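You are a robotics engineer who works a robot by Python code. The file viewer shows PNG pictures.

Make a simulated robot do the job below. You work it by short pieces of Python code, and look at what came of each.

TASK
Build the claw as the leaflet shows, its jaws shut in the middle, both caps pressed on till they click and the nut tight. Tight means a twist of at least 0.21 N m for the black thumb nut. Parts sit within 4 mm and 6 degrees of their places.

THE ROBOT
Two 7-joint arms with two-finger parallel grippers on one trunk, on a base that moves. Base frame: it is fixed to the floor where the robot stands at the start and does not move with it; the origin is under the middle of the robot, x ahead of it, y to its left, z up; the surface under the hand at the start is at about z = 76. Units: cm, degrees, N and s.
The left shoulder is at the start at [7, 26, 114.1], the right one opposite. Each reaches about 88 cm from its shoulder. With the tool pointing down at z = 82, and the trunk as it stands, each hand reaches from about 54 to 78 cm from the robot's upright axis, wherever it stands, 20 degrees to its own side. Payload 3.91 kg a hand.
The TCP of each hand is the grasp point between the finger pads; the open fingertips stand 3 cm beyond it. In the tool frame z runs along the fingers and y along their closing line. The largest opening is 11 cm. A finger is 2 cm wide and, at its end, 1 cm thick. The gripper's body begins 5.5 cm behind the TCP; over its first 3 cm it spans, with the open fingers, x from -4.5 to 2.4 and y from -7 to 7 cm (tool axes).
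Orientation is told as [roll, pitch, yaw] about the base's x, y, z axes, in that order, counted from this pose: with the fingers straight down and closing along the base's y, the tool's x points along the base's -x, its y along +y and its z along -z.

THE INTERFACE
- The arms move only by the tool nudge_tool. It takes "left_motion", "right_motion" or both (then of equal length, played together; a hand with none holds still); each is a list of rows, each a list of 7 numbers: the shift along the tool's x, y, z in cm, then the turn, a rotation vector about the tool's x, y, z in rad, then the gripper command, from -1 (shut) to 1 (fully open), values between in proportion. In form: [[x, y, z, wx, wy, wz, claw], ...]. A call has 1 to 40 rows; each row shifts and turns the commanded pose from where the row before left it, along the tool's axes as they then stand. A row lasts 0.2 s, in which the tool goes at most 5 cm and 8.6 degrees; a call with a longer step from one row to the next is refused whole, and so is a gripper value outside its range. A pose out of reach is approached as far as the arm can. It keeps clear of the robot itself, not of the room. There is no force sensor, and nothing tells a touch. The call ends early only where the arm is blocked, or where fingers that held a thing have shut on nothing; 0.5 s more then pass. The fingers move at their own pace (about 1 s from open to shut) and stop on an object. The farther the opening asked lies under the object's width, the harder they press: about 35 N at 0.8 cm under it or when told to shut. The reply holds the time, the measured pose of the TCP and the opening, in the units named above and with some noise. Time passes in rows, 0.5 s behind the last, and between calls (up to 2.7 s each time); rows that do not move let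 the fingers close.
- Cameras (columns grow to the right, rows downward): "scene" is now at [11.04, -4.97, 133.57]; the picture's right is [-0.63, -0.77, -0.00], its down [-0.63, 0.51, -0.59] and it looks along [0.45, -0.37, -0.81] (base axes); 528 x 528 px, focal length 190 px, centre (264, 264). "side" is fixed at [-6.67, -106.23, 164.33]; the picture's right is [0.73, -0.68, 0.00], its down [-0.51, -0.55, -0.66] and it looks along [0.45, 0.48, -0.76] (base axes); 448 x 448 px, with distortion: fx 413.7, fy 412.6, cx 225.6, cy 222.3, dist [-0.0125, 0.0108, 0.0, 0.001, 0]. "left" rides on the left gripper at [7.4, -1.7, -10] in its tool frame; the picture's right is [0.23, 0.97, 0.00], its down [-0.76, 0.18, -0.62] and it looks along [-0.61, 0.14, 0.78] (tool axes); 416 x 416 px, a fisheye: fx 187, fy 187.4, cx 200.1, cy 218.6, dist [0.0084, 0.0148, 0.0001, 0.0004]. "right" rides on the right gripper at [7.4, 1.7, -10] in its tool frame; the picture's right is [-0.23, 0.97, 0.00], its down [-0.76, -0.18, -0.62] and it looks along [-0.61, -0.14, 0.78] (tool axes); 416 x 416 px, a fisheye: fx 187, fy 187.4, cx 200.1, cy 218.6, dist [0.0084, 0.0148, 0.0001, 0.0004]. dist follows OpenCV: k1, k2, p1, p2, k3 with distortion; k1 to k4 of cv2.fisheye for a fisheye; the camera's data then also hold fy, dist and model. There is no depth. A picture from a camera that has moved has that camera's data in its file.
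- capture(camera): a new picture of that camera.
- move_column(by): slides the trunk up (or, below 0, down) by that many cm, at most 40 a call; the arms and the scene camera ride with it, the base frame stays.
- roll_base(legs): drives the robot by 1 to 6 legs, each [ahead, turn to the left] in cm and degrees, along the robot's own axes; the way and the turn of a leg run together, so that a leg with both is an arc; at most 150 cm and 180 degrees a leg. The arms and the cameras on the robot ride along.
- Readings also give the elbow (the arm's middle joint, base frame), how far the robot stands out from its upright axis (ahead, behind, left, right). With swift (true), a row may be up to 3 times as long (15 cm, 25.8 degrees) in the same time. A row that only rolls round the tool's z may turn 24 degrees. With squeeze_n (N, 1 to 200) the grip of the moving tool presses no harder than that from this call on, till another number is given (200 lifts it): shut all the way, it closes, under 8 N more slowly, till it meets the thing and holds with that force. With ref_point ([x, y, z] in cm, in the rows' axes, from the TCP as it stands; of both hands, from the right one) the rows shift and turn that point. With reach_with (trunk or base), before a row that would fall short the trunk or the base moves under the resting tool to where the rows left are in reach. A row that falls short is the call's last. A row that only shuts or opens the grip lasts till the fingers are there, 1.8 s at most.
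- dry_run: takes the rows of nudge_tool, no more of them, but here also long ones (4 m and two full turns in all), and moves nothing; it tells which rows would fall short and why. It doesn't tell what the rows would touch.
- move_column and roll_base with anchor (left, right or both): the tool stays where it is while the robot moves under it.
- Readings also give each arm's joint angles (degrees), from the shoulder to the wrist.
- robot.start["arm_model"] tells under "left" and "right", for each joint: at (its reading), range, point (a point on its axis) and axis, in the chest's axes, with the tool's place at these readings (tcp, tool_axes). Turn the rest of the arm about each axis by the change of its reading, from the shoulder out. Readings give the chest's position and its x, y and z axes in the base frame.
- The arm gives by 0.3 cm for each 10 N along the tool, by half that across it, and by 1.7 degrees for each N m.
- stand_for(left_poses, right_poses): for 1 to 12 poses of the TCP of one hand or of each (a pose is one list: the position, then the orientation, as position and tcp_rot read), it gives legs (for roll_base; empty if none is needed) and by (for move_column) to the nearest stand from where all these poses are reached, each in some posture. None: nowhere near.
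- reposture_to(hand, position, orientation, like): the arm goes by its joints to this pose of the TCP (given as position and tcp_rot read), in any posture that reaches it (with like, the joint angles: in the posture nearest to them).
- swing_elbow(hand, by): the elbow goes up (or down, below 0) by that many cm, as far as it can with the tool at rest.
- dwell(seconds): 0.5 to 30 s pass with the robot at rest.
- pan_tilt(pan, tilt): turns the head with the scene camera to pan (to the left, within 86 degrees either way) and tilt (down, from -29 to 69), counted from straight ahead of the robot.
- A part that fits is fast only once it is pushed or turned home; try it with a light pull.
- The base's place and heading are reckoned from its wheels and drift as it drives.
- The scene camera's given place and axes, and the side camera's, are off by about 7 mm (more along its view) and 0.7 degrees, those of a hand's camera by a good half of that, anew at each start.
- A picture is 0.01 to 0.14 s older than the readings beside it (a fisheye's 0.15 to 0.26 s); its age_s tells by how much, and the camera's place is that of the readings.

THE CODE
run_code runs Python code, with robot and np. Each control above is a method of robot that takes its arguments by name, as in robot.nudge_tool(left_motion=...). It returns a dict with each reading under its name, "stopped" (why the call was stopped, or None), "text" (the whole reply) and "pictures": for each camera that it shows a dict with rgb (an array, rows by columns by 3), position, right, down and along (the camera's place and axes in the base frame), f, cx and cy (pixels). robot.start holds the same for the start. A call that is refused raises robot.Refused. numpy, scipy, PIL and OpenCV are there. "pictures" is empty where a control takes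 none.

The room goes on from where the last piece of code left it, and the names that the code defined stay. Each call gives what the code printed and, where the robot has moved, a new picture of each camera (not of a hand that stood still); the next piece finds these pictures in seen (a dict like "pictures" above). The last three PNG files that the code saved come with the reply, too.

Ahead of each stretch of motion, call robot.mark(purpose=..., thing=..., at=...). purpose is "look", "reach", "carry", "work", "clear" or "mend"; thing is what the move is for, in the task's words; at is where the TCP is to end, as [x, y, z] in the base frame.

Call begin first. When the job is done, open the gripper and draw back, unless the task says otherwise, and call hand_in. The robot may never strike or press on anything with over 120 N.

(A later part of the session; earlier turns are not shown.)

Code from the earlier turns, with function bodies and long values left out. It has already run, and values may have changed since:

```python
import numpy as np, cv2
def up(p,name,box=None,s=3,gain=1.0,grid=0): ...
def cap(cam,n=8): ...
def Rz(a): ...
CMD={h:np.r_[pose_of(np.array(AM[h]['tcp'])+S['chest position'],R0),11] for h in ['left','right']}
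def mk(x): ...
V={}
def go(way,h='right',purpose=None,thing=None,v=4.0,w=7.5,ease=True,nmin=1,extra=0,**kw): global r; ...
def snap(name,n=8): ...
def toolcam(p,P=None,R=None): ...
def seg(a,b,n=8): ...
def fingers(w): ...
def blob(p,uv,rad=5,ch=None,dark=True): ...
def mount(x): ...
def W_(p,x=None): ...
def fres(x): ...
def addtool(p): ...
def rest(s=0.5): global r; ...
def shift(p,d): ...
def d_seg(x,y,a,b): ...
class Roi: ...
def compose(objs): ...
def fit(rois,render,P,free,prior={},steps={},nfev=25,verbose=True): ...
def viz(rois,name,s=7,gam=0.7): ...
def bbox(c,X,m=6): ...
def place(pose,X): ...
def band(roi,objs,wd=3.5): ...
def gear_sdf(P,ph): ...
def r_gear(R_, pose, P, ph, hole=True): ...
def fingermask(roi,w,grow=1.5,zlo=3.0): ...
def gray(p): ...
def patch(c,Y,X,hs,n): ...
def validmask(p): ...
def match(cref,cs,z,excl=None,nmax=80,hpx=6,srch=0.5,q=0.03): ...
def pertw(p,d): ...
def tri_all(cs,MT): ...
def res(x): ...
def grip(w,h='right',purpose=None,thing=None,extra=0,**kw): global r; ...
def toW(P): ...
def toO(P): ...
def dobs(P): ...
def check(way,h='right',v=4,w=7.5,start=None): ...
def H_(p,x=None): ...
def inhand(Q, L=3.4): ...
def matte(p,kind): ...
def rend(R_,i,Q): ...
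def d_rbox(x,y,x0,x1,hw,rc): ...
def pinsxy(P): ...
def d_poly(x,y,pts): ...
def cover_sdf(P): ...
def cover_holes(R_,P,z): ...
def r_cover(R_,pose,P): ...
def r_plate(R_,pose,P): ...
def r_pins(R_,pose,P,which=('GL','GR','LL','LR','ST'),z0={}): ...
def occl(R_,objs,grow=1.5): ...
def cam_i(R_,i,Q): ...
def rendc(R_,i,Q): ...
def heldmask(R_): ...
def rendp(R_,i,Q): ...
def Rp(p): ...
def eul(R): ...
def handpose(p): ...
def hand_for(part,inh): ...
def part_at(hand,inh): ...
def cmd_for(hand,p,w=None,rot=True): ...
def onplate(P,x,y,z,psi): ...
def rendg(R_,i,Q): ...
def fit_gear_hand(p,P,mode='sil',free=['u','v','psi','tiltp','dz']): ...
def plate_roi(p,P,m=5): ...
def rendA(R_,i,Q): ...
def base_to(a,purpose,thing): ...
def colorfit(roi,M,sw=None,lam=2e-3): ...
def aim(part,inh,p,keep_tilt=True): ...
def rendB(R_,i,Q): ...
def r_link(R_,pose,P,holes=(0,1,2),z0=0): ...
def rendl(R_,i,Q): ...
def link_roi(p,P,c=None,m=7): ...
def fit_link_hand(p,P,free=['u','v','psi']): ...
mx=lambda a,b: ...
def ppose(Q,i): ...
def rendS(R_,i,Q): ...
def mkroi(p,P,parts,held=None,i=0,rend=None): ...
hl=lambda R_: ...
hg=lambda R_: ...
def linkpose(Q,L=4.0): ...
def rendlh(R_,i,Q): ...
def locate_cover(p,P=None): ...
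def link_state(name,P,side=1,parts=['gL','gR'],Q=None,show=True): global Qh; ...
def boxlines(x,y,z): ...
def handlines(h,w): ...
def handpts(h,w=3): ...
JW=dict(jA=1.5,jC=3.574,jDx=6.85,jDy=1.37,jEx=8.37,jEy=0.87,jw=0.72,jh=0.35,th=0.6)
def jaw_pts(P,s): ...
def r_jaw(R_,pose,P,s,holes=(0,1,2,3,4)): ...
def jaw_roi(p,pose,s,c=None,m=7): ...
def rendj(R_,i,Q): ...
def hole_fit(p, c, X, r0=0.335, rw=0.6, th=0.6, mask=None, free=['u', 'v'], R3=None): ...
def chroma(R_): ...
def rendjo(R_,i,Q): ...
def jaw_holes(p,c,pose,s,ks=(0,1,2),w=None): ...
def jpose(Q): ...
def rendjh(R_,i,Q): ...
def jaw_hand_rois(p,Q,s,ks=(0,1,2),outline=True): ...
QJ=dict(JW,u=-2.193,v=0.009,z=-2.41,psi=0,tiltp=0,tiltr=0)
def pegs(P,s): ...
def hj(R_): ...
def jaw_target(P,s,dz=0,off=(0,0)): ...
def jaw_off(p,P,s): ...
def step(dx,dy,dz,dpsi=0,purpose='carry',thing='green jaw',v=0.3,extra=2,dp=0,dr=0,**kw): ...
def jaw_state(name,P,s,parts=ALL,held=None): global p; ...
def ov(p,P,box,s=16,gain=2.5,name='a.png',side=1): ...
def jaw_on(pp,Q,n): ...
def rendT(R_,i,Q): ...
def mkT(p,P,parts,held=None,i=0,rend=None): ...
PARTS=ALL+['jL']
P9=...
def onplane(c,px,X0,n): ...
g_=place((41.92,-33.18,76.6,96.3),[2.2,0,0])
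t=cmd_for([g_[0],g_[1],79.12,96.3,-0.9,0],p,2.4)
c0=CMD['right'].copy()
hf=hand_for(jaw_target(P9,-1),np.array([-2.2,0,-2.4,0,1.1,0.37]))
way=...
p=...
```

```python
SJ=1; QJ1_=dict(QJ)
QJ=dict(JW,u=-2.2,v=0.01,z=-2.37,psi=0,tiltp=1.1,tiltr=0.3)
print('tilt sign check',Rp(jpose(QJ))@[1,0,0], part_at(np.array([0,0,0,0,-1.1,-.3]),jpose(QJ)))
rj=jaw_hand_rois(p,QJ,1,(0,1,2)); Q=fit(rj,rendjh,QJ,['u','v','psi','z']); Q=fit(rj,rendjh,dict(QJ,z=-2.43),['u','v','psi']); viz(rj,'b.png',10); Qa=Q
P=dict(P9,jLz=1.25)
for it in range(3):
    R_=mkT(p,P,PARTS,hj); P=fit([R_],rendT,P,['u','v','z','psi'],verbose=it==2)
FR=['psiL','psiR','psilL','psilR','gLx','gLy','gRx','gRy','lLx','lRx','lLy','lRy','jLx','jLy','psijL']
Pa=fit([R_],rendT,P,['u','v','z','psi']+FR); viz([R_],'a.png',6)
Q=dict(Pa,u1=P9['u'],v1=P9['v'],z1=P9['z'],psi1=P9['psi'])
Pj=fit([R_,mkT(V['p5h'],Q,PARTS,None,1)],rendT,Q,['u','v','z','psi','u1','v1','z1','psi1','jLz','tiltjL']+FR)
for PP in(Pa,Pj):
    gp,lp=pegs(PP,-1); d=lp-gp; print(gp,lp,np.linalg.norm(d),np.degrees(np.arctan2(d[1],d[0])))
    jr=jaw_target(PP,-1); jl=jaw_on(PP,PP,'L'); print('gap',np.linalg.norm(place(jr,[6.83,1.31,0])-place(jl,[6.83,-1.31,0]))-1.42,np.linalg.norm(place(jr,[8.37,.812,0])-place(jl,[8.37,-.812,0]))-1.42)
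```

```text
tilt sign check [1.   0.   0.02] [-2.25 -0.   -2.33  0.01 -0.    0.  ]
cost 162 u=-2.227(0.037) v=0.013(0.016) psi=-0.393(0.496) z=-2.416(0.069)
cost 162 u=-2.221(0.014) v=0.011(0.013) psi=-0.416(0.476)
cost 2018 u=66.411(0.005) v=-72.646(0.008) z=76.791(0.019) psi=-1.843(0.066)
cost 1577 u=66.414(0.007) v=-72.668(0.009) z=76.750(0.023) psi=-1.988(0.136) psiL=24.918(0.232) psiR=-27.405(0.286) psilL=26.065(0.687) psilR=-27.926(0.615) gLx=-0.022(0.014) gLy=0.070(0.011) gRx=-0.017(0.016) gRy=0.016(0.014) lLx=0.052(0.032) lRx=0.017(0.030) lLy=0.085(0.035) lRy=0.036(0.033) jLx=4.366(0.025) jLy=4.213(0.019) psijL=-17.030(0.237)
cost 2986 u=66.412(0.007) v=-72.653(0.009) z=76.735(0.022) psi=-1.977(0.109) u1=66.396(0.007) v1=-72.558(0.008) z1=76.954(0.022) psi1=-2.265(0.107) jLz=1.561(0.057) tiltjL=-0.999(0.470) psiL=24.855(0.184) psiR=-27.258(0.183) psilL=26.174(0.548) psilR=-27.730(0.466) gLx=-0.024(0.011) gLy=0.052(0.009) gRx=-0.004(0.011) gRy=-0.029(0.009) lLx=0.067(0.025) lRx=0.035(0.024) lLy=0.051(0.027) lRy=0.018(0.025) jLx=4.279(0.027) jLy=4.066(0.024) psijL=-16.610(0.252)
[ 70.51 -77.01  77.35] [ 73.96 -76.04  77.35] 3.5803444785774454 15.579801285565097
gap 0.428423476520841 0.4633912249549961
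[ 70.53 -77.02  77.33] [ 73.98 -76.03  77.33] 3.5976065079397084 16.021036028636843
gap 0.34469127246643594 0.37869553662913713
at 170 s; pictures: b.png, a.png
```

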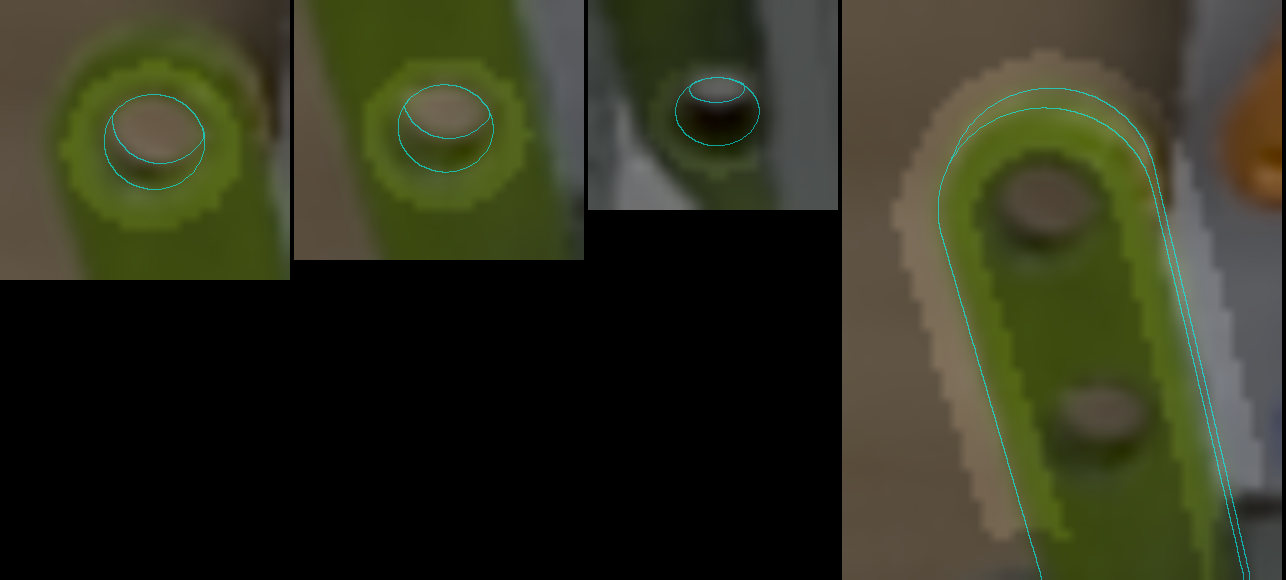

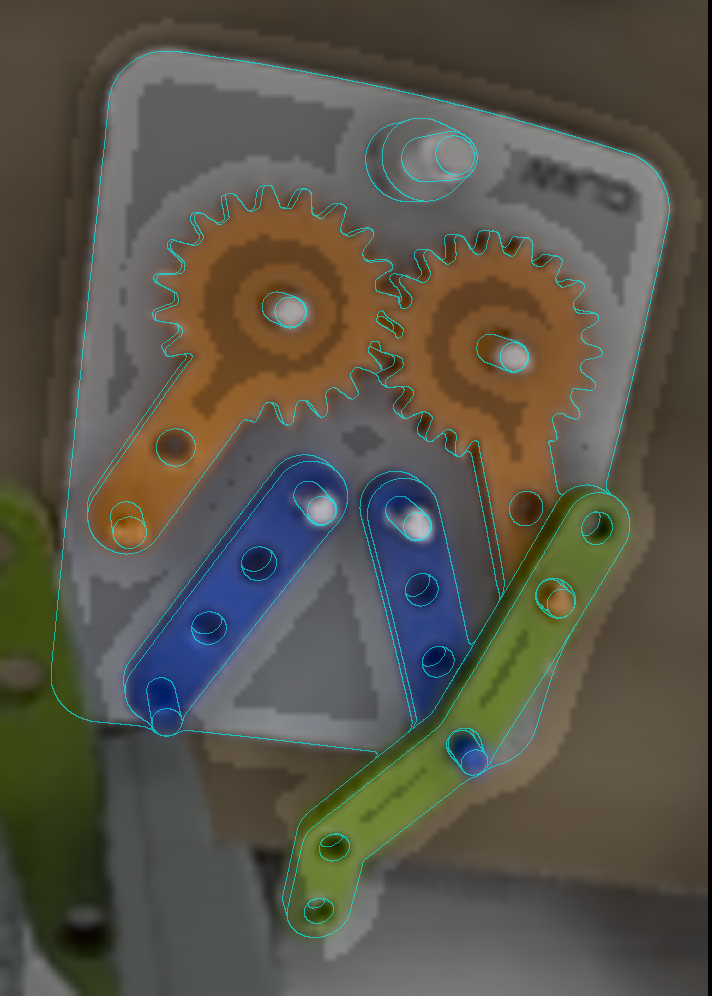

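```python
rs=[mkT(p,Pj,PARTS,hj,0),mkT(V['p5h'],Pj,PARTS,None,1)]
Pz=fit(rs,rendT,dict(Pj,G_th=0.6,L_th=0.6,J_th=0.6),['u','v','z','psi','u1','v1','z1','psi1','jLz','tiltjL','gLz','gRz','lLz','lRz','pinh','sth','boh','G_gpg','L_lpg','pt']+FR)
Pz2=fit(rs,rendT,Pz,['u','v','z','psi','u1','v1','z1','psi1','jLz','tiltjL','gLz','gRz','lLz','lRz','pinh','sth','boh','G_gpg','L_lpg','pt','G_th','L_th','J_th']+FR)
viz(rs,'a.png',6)
s=cap('side',16); up(s,'b.png',(305,240,395,340),10,gain=1.5)
```

```text
cost 2891 u=66.410(0.007) v=-72.662(0.009) z=76.726(0.024) psi=-2.030(0.115) u1=66.393(0.007) v1=-72.550(0.008) z1=76.937(0.025) psi1=-2.281(0.110) jLz=1.610(0.061) tiltjL=-1.084(0.469) gLz=0.739(0.039) gRz=0.736(0.036) lLz=0.737(0.067) lRz=0.665(0.061) pinh=1.826(0.034) sth=2.294(0.209) boh=0.985(0.182) G_gpg=1.085(0.073) L_lpg=1.404(0.109) pt=7.781(nan) psiL=25.068(0.183) psiR=-27.287(0.184) psilL=26.270(0.554) psilR=-27.698(0.464) gLx=-0.029(0.011) gLy=0.018(0.012) gRx=-0.011(0.011) gRy=-0.015(0.010) lLx=0.034(0.033) lRx=0.046(0.029) lLy=0.042(0.027) lRy=0.024(0.025) jLx=4.265(0.027) jLy=4.061(0.024) psijL=-16.534(0.252)
cost 2855 u=66.410(0.007) v=-72.661(0.009) z=76.724(0.024) psi=-2.035(0.115) u1=66.393(0.007) v1=-72.552(0.009) z1=76.935(0.025) psi1=-2.271(0.111) jLz=1.609(0.062) tiltjL=-1.033(0.484) gLz=0.782(0.042) gRz=0.770(0.039) lLz=0.745(0.069) lRz=0.674(0.063) pinh=1.825(0.034) sth=2.291(0.209) boh=0.980(0.182) G_gpg=1.037(0.074) L_lpg=1.391(0.111) pt=2.804(nan) G_th=0.859(0.060) L_th=0.663(0.097) J_th=0.674(0.067) psiL=25.101(0.184) psiR=-27.266(0.186) psilL=26.272(0.560) psilR=-27.712(0.469) gLx=-0.030(0.011) gLy=0.020(0.013) gRx=-0.011(0.011) gRy=-0.019(0.010) lLx=0.036(0.033) lRx=0.048(0.029) lLy=0.044(0.028) lRy=0.026(0.026) jLx=4.267(0.027) jLy=4.064(0.024) psijL=-16.573(0.258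)
at 170 s; pictures: a.png, b.png
```

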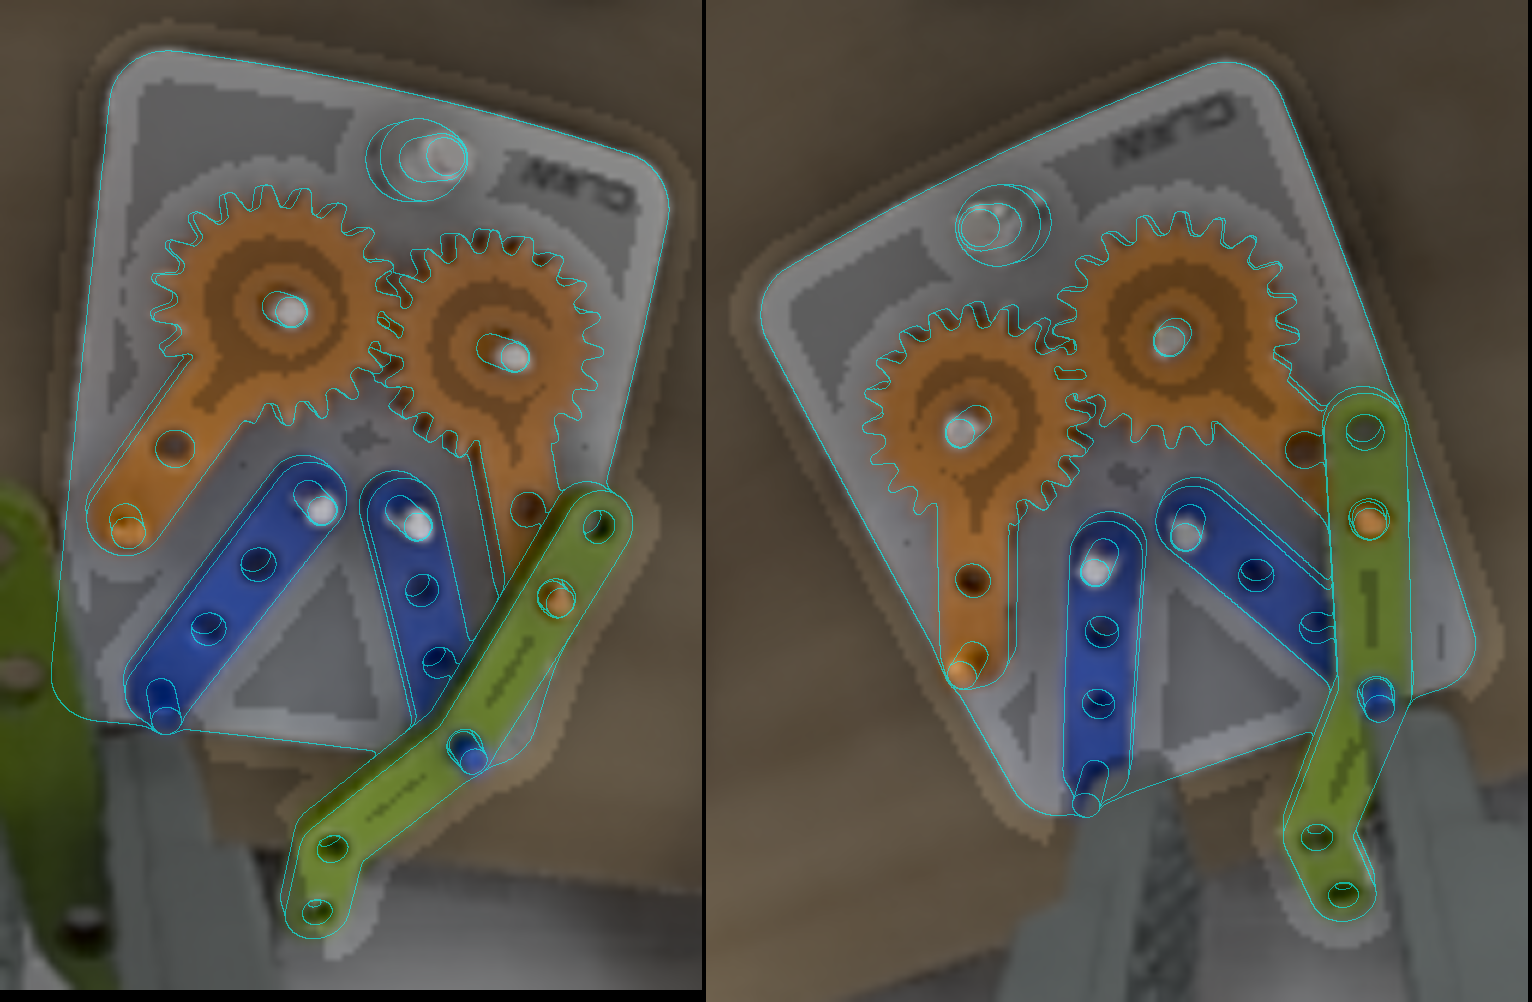

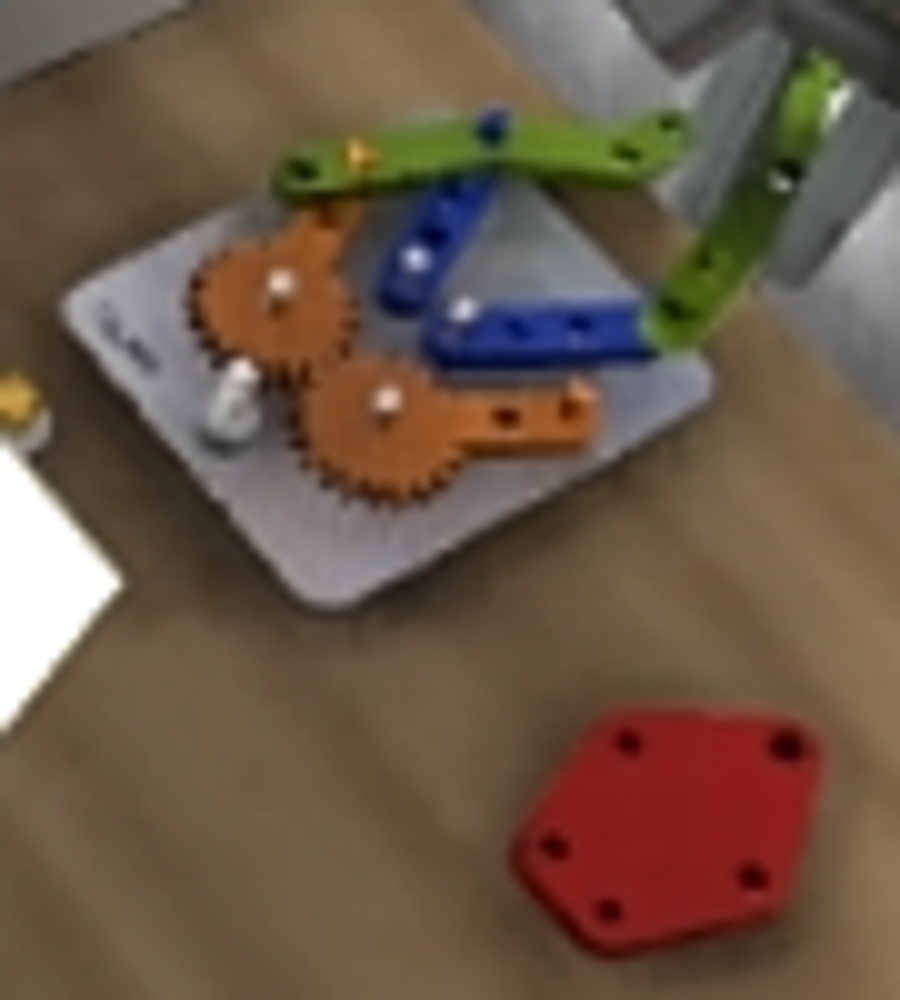

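```python
QJ=dict(JW,u=-2.215,v=0.006,z=-2.43,psi=-0.15,tiltp=1.1,tiltr=0.2)
jt=(jaw_target(Pa,-1,2.1)+jaw_target(Pj,-1,2.1))/2; t=cmd_for(hand_for(jt,jpose(QJ)),p); t[0]+=0.05; print(jt,t)
way=[t+[0,-0.1,1.5,0,0,0,0],t]
def jaw_state(name,P,s,free=[]):
    global p
    p=snap(name,10)
    for it in range(2):
        R_=mkT(p,P,PARTS,hj); P=fit([R_],rendT,P,['u','v','z','psi'],verbose=it==1)
    jaw_off(p,P,s)
    if free: P=fit([R_],rendT,P,['u','v','z','psi']+free); jaw_off(p,P,s)
    ov(p,P,(170,132,220,222),11,side=s); return P
if check(way):
    go(way,purpose='carry',thing='green jaw',v=1.6,extra=3); P10=jaw_state('p6b',Pa,-1,['psiL','psiR','gLx','gLy','gRx','gRy','lLx','lRx','lLy','lRy','jLx','jLy','psijL'])
```

```text
[ 70.53 -77.01  80.04  15.8    0.     0.  ] [ 72.94 -75.85  82.73  15.76  -0.55  -0.31   0.  ]
arm (np.float64(1.9), 'wall', [73.0, -76.0, 83.0]) hand (np.float64(2.4), 'wall', [73.0, -77.0, 87.0]) q [  83.   40. -122.   53.  -57.   16.  101.] (2, 'every row is in reach')
9 rows; stopped None t 172.1 cmd [ 72.94 -75.85  82.73  15.76  -0.55  -0.31   0.  ] err [-0.13 -0.42 -0.32  0.04 -0.45  0.01] w 1.32 q [82.1, 39.4, -120.7, 51.7, -58.1, 15.9, 99.7] zc 126.0
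p6b cam-derived err [-0.147, -0.358, -0.257, 0.147, -0.352, -0.025]
cost 2196 u=66.531(0.004) v=-72.597(0.005) z=76.791(0.010) psi=-1.863(0.054)
B-peg (hand xy) [0.021, 0.086, 0.913] C-peg [0.014, 0.089, 0.596] tilt [ 0.2  -0.14]
cost 2120 u=66.527(0.005) v=-72.597(0.006) z=76.774(0.012) psi=-1.973(0.091) psiL=25.214(0.166) psiR=-27.338(0.234) gLx=-0.021(0.010) gLy=0.076(0.008) gRx=-0.017(0.011) gRy=0.018(0.012) lLx=0.068(0.020) lRx=0.028(0.034) lLy=0.094(0.019) lRy=0.038(0.024) jLx=4.399(0.021) jLy=4.257(0.016) psijL=-16.754(0.259)
B-peg (hand xy) [0.03, 0.084, 0.93] C-peg [0.017, 0.101, 0.613] tilt [ 0.2  -0.14]
at 172 s; pictures: scene, right, side, a.png
```

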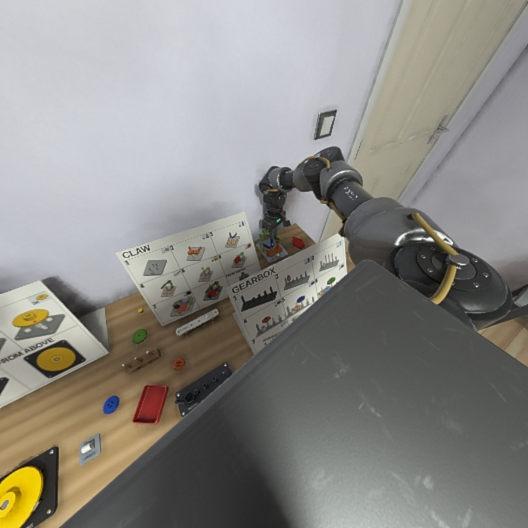

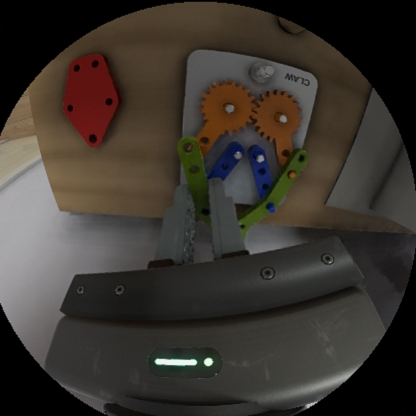

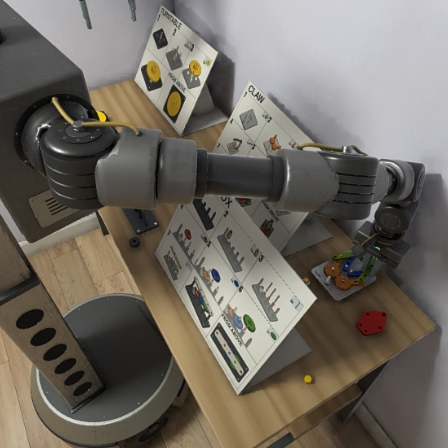

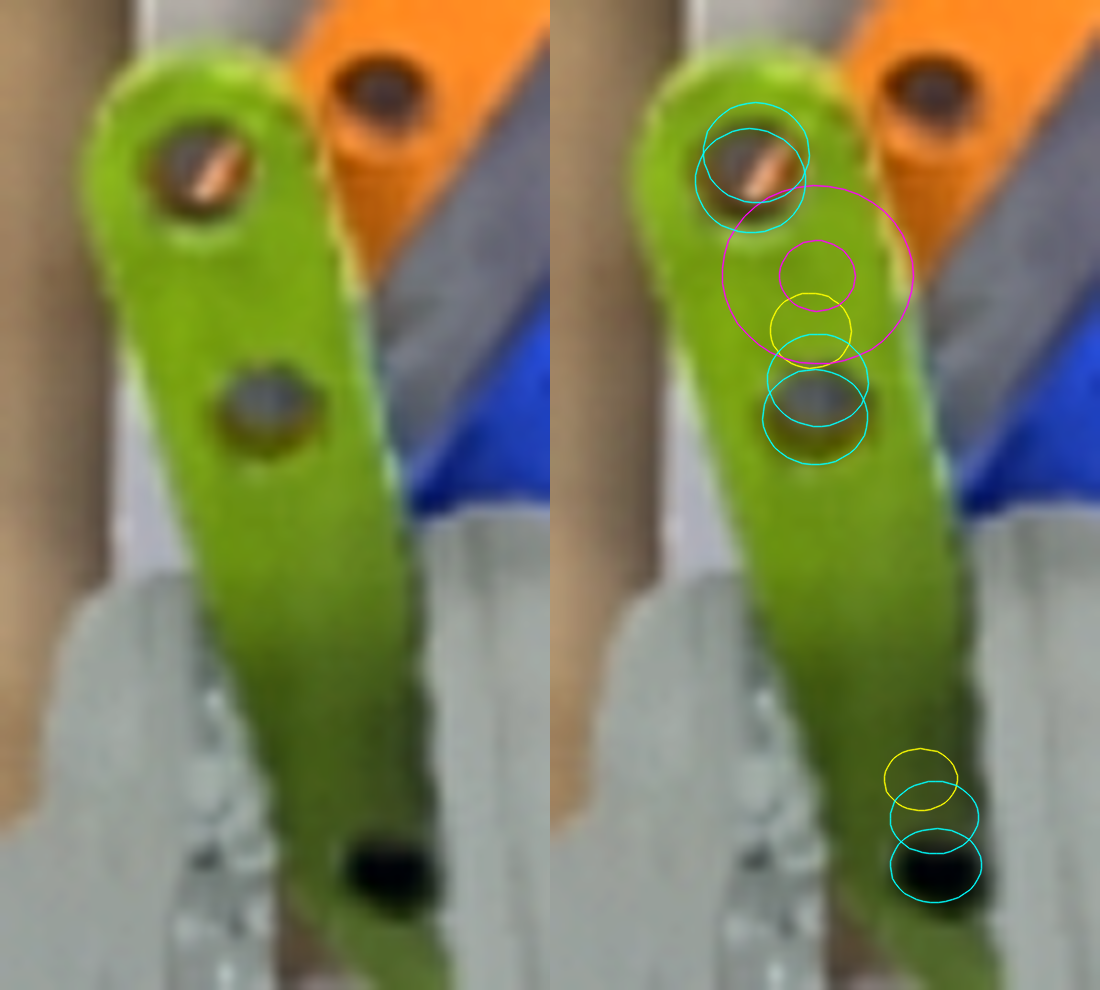

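```python
step(-0.005,-0.07,-0.48)
P10=jaw_state('p6c',P10,-1)
```

```text
4 rows; stopped None t 173.0 cmd [ 72.96 -75.92  82.25  15.76  -0.55  -0.31   0.  ] err [-0.15 -0.38 -0.33  0.04 -0.35 -0.09] w 1.32 q [81.5, 39.0, -120.7, 50.9, -57.7, 16.0, 99.5] zc 126.01
p6c cam-derived err [-0.349, -0.267, -0.184, 0.01, -0.283, -0.166]
cost 2363 u=66.303(0.003) v=-72.550(0.005) z=76.765(0.010) psi=-2.115(0.053)
B-peg (hand xy) [0.075, 0.056, 0.53] C-peg [0.062, 0.074, 0.217] tilt [ 0.27 -0.28]
at 173 s; pictures: scene, right, side, a.png
```

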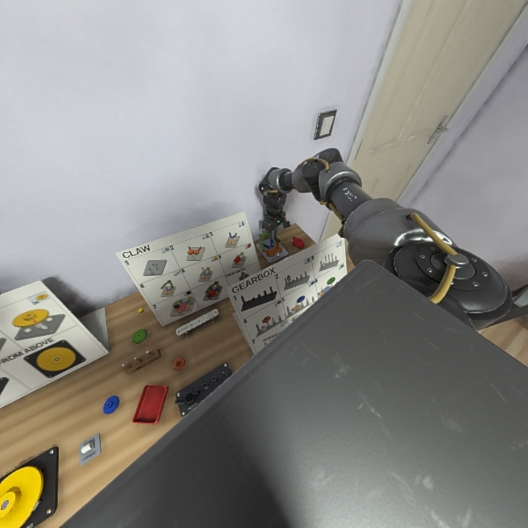

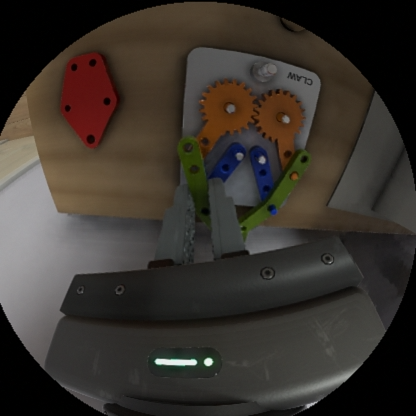

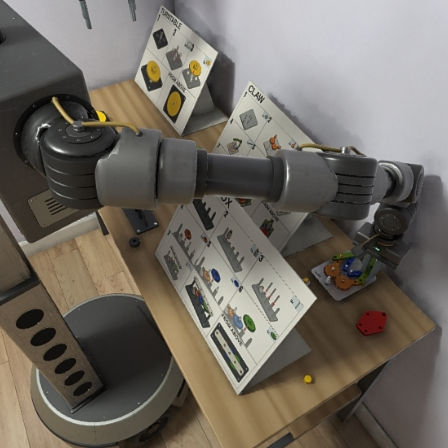

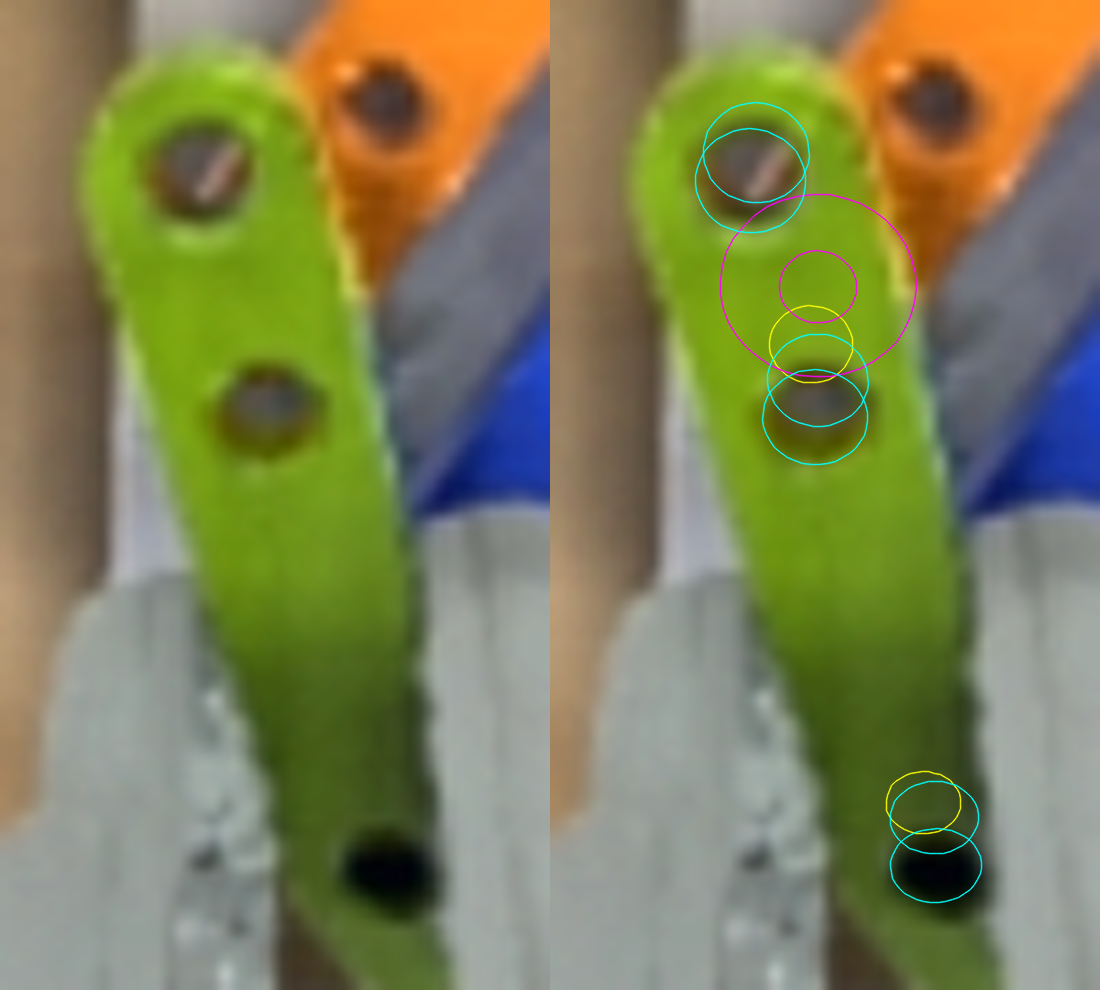

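```python
step(-0.045,-0.045,-0.1)
P10=jaw_state('p6d',P10,-1)
```

```text
3 rows; stopped None t 173.7 cmd [ 72.93 -75.98  82.15  15.76  -0.55  -0.31   0.  ] err [-0.1  -0.29 -0.32  0.04 -0.55  0.01] w 1.32 q [81.3, 39.0, -120.7, 50.7, -57.7, 16.2, 99.3] zc 126.0
p6d cam-derived err [-0.217, -0.375, -0.246, 0.034, -0.409, 0.053]
cost 2208 u=66.439(0.003) v=-72.609(0.005) z=76.771(0.010) psi=-2.061(0.053)
B-peg (hand xy) [0.002, -0.028, 0.366] C-peg [-0.011, -0.012, 0.045] tilt [ 0.15 -0.06]
at 174 s; pictures: scene, side, a.png
```

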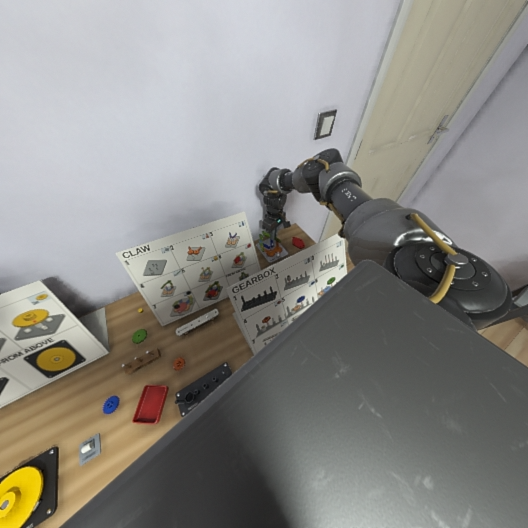

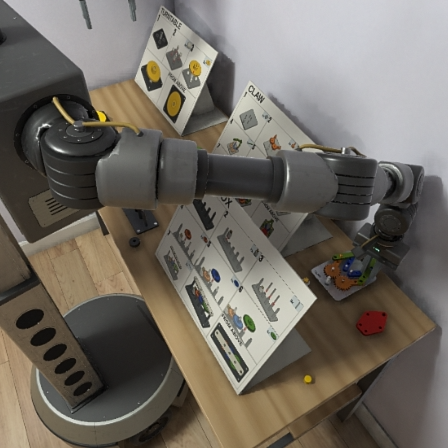

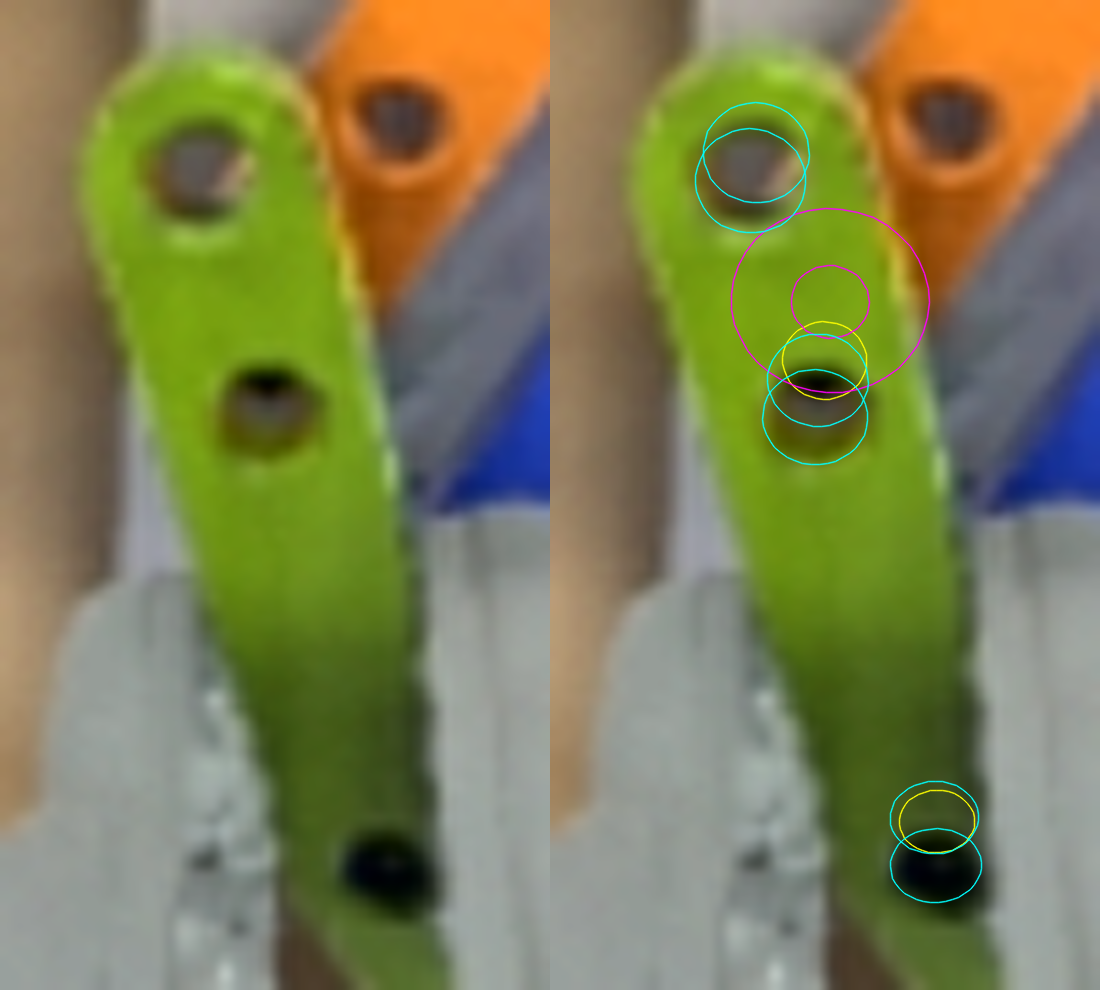

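```python
step(0.015,0.015,-0.3,v=0.1)
P10=jaw_state('p6e',P10,-1)
```

```text
6 rows; stopped None t 175.0 cmd [ 72.94 -75.96  81.85  15.76  -0.55  -0.31   0.  ] err [-0.1  -0.38 -0.22  0.14 -0.45  0.11] w 1.32 q [81.0, 38.7, -120.7, 50.1, -57.4, 16.4, 99.2] zc 126.0
p6e cam-derived err [-0.143, -0.328, -0.219, 0.078, -0.442, 0.011]
cost 2335 u=66.491(0.003) v=-72.576(0.004) z=76.775(0.009) psi=-2.112(0.050)
B-peg (hand xy) [0.045, -0.006, 0.09] C-peg [0.032, 0.015, -0.233] tilt [ 0.11 -0.1 ]
at 175 s; pictures: scene, side, a.png
```

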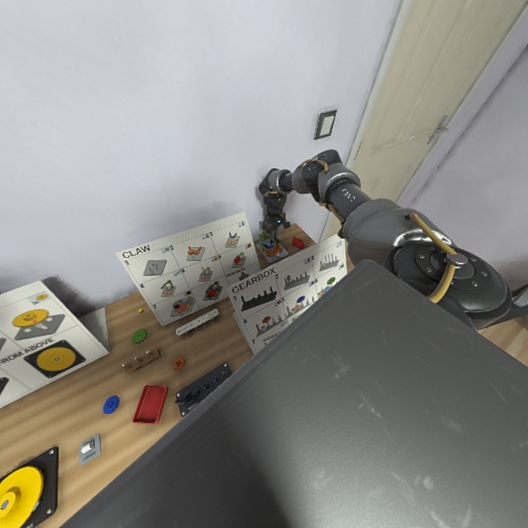

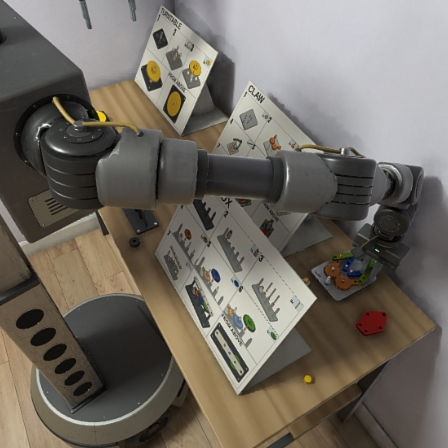

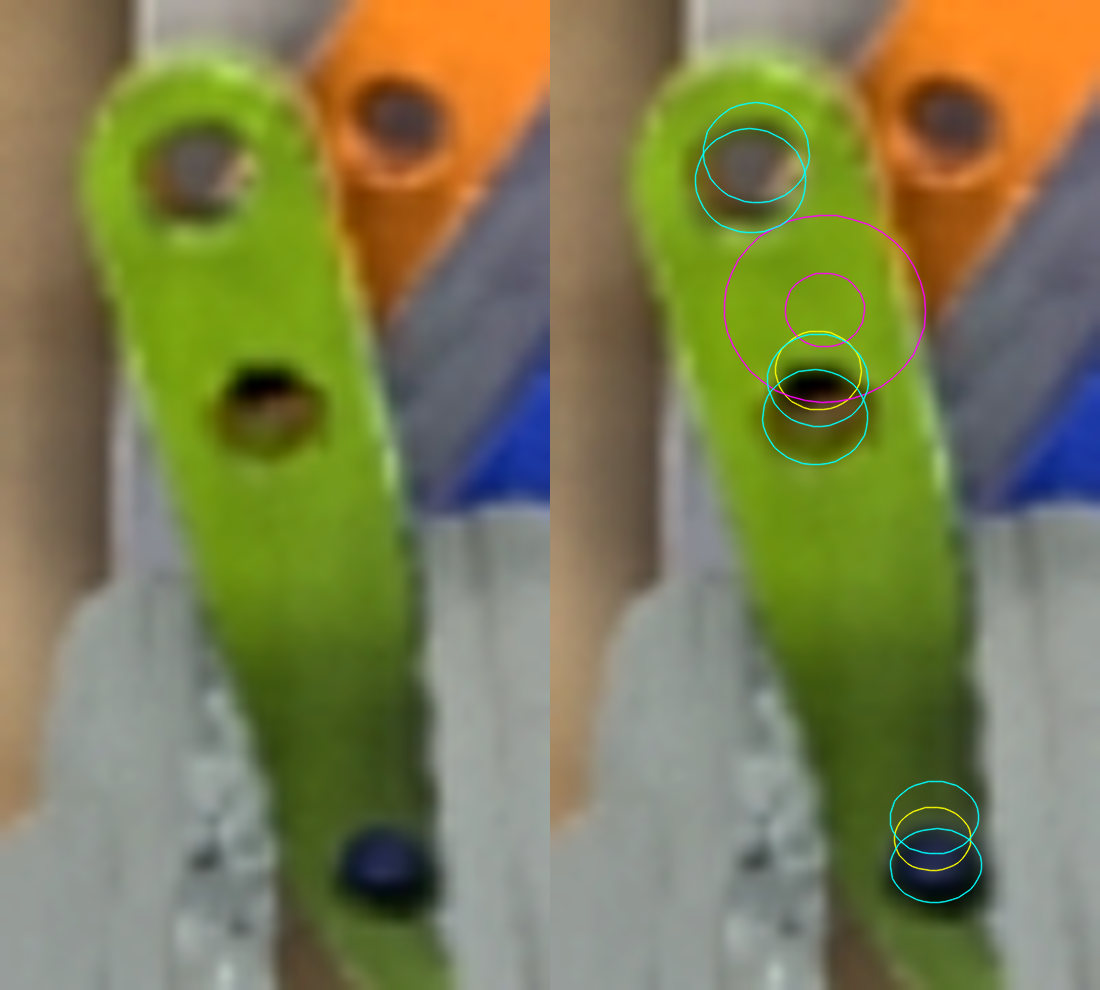

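```python
c=CMD['right'].copy(); c[:3]+=Rz(c[3])@[-0.04,0,-0.05]; c2=c+[0,0,-0.3,0,0,0,0]
go([c,c2],purpose='carry',thing='green jaw',v=0.09,ease=False,extra=2)
P10=jaw_state('p6f',P10,-1)
```

```text
7 rows; stopped None t 176.5 cmd [ 72.9  -75.97  81.5   15.76  -0.55  -0.31   0.  ] err [-0.12 -0.3  -0.23  0.04 -0.45  0.01] w 1.32 q [80.4, 38.6, -120.7, 49.7, -57.1, 16.4, 99.1] zc 126.0
p6f cam-derived err [-0.184, -0.339, -0.238, 0.088, -0.511, 0.034]
cost 2461 u=66.455(0.003) v=-72.613(0.005) z=76.780(0.009) psi=-2.054(0.051)
B-peg (hand xy) [-0.002, 0.017, -0.281] C-peg [-0.015, 0.036, -0.609] tilt [ 0.04 -0.08]
at 177 s; pictures: scene, right, side, a.png
```

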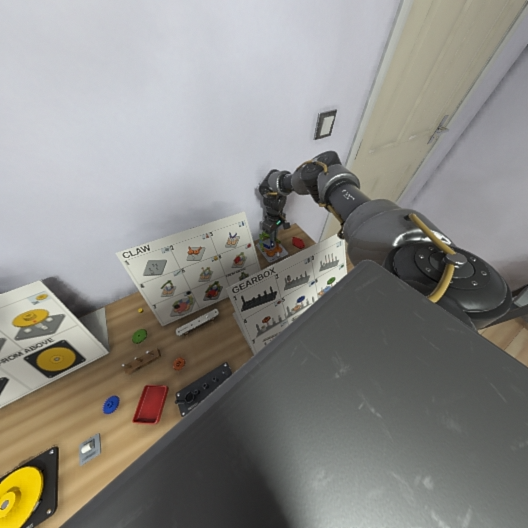

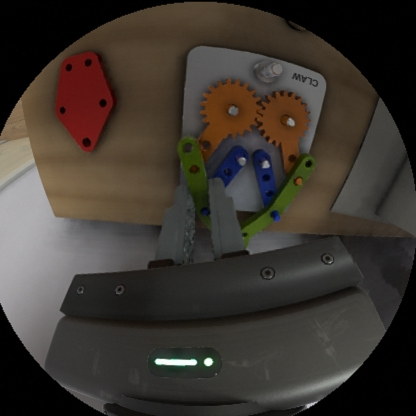

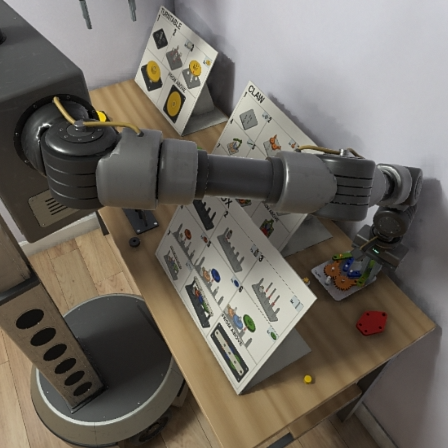

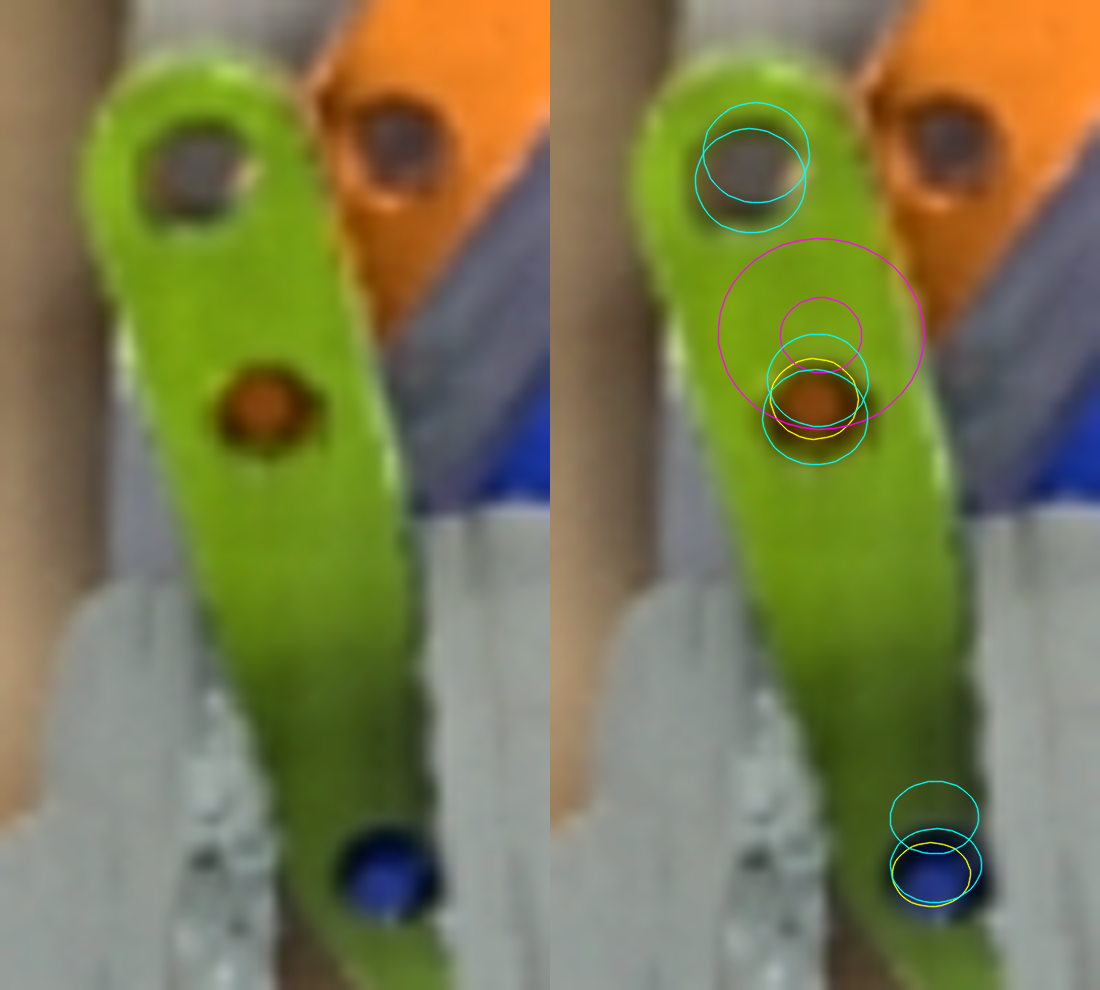

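```python
c=CMD['right'].copy(); c1=c+[0,0,-0.4,0,0,0,0]; c2=c+np.r_[Rz(-2)@[0.11,0.23,-0.62],0,0,0,0]
go([c1,c2],purpose='carry',thing='green jaw',v=0.15,ease=False,extra=2)
P10=jaw_state('p6g',P10,-1,['psiL','psiR','gLx','gLy','gRx','gRy','lLx','lRx','lLy','lRy','jLx','jLy','psijL']); s=cap('side',8); up(s,'b.png',(305,230,395,330),8,gain=1.5)
```

```text
8 rows; stopped None t 178.2 cmd [ 73.02 -75.74  80.88  15.76  -0.55  -0.31   0.  ] err [-0.21 -0.37 -0.16  0.04 -0.45  0.01] w 1.32 q [79.6, 37.6, -120.7, 48.0, -56.7, 16.9, 98.9] zc 126.01
p6g cam-derived err [-0.206, -0.454, -0.166, 0.021, -0.41, 0.017]
cost 2949 u=66.450(0.003) v=-72.669(0.004) z=76.811(0.008) psi=-1.941(0.048)
B-peg (hand xy) [0.135, 0.148, -0.863] C-peg [0.122, 0.156, -1.184] tilt [ 0.14 -0.1 ]
cost 2563 u=66.445(0.005) v=-72.672(0.005) z=76.805(0.010) psi=-2.079(0.086) psiL=25.501(0.148) psiR=-24.605(0.220) gLx=-0.008(0.008) gLy=0.084(0.007) gRx=-0.025(0.011) gRy=0.030(0.010) lLx=0.048(0.018) lRx=0.011(0.029) lLy=0.085(0.017) lRy=0.071(0.022) jLx=4.394(0.019) jLy=4.296(0.015) psijL=-16.844(0.227)
B-peg (hand xy) [0.0, -0.023, -0.857] C-peg [0.147, 0.136, -1.178] tilt [ 0.14 -0.1 ]
at 178 s; pictures: scene, right, side, a.png, b.png
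```

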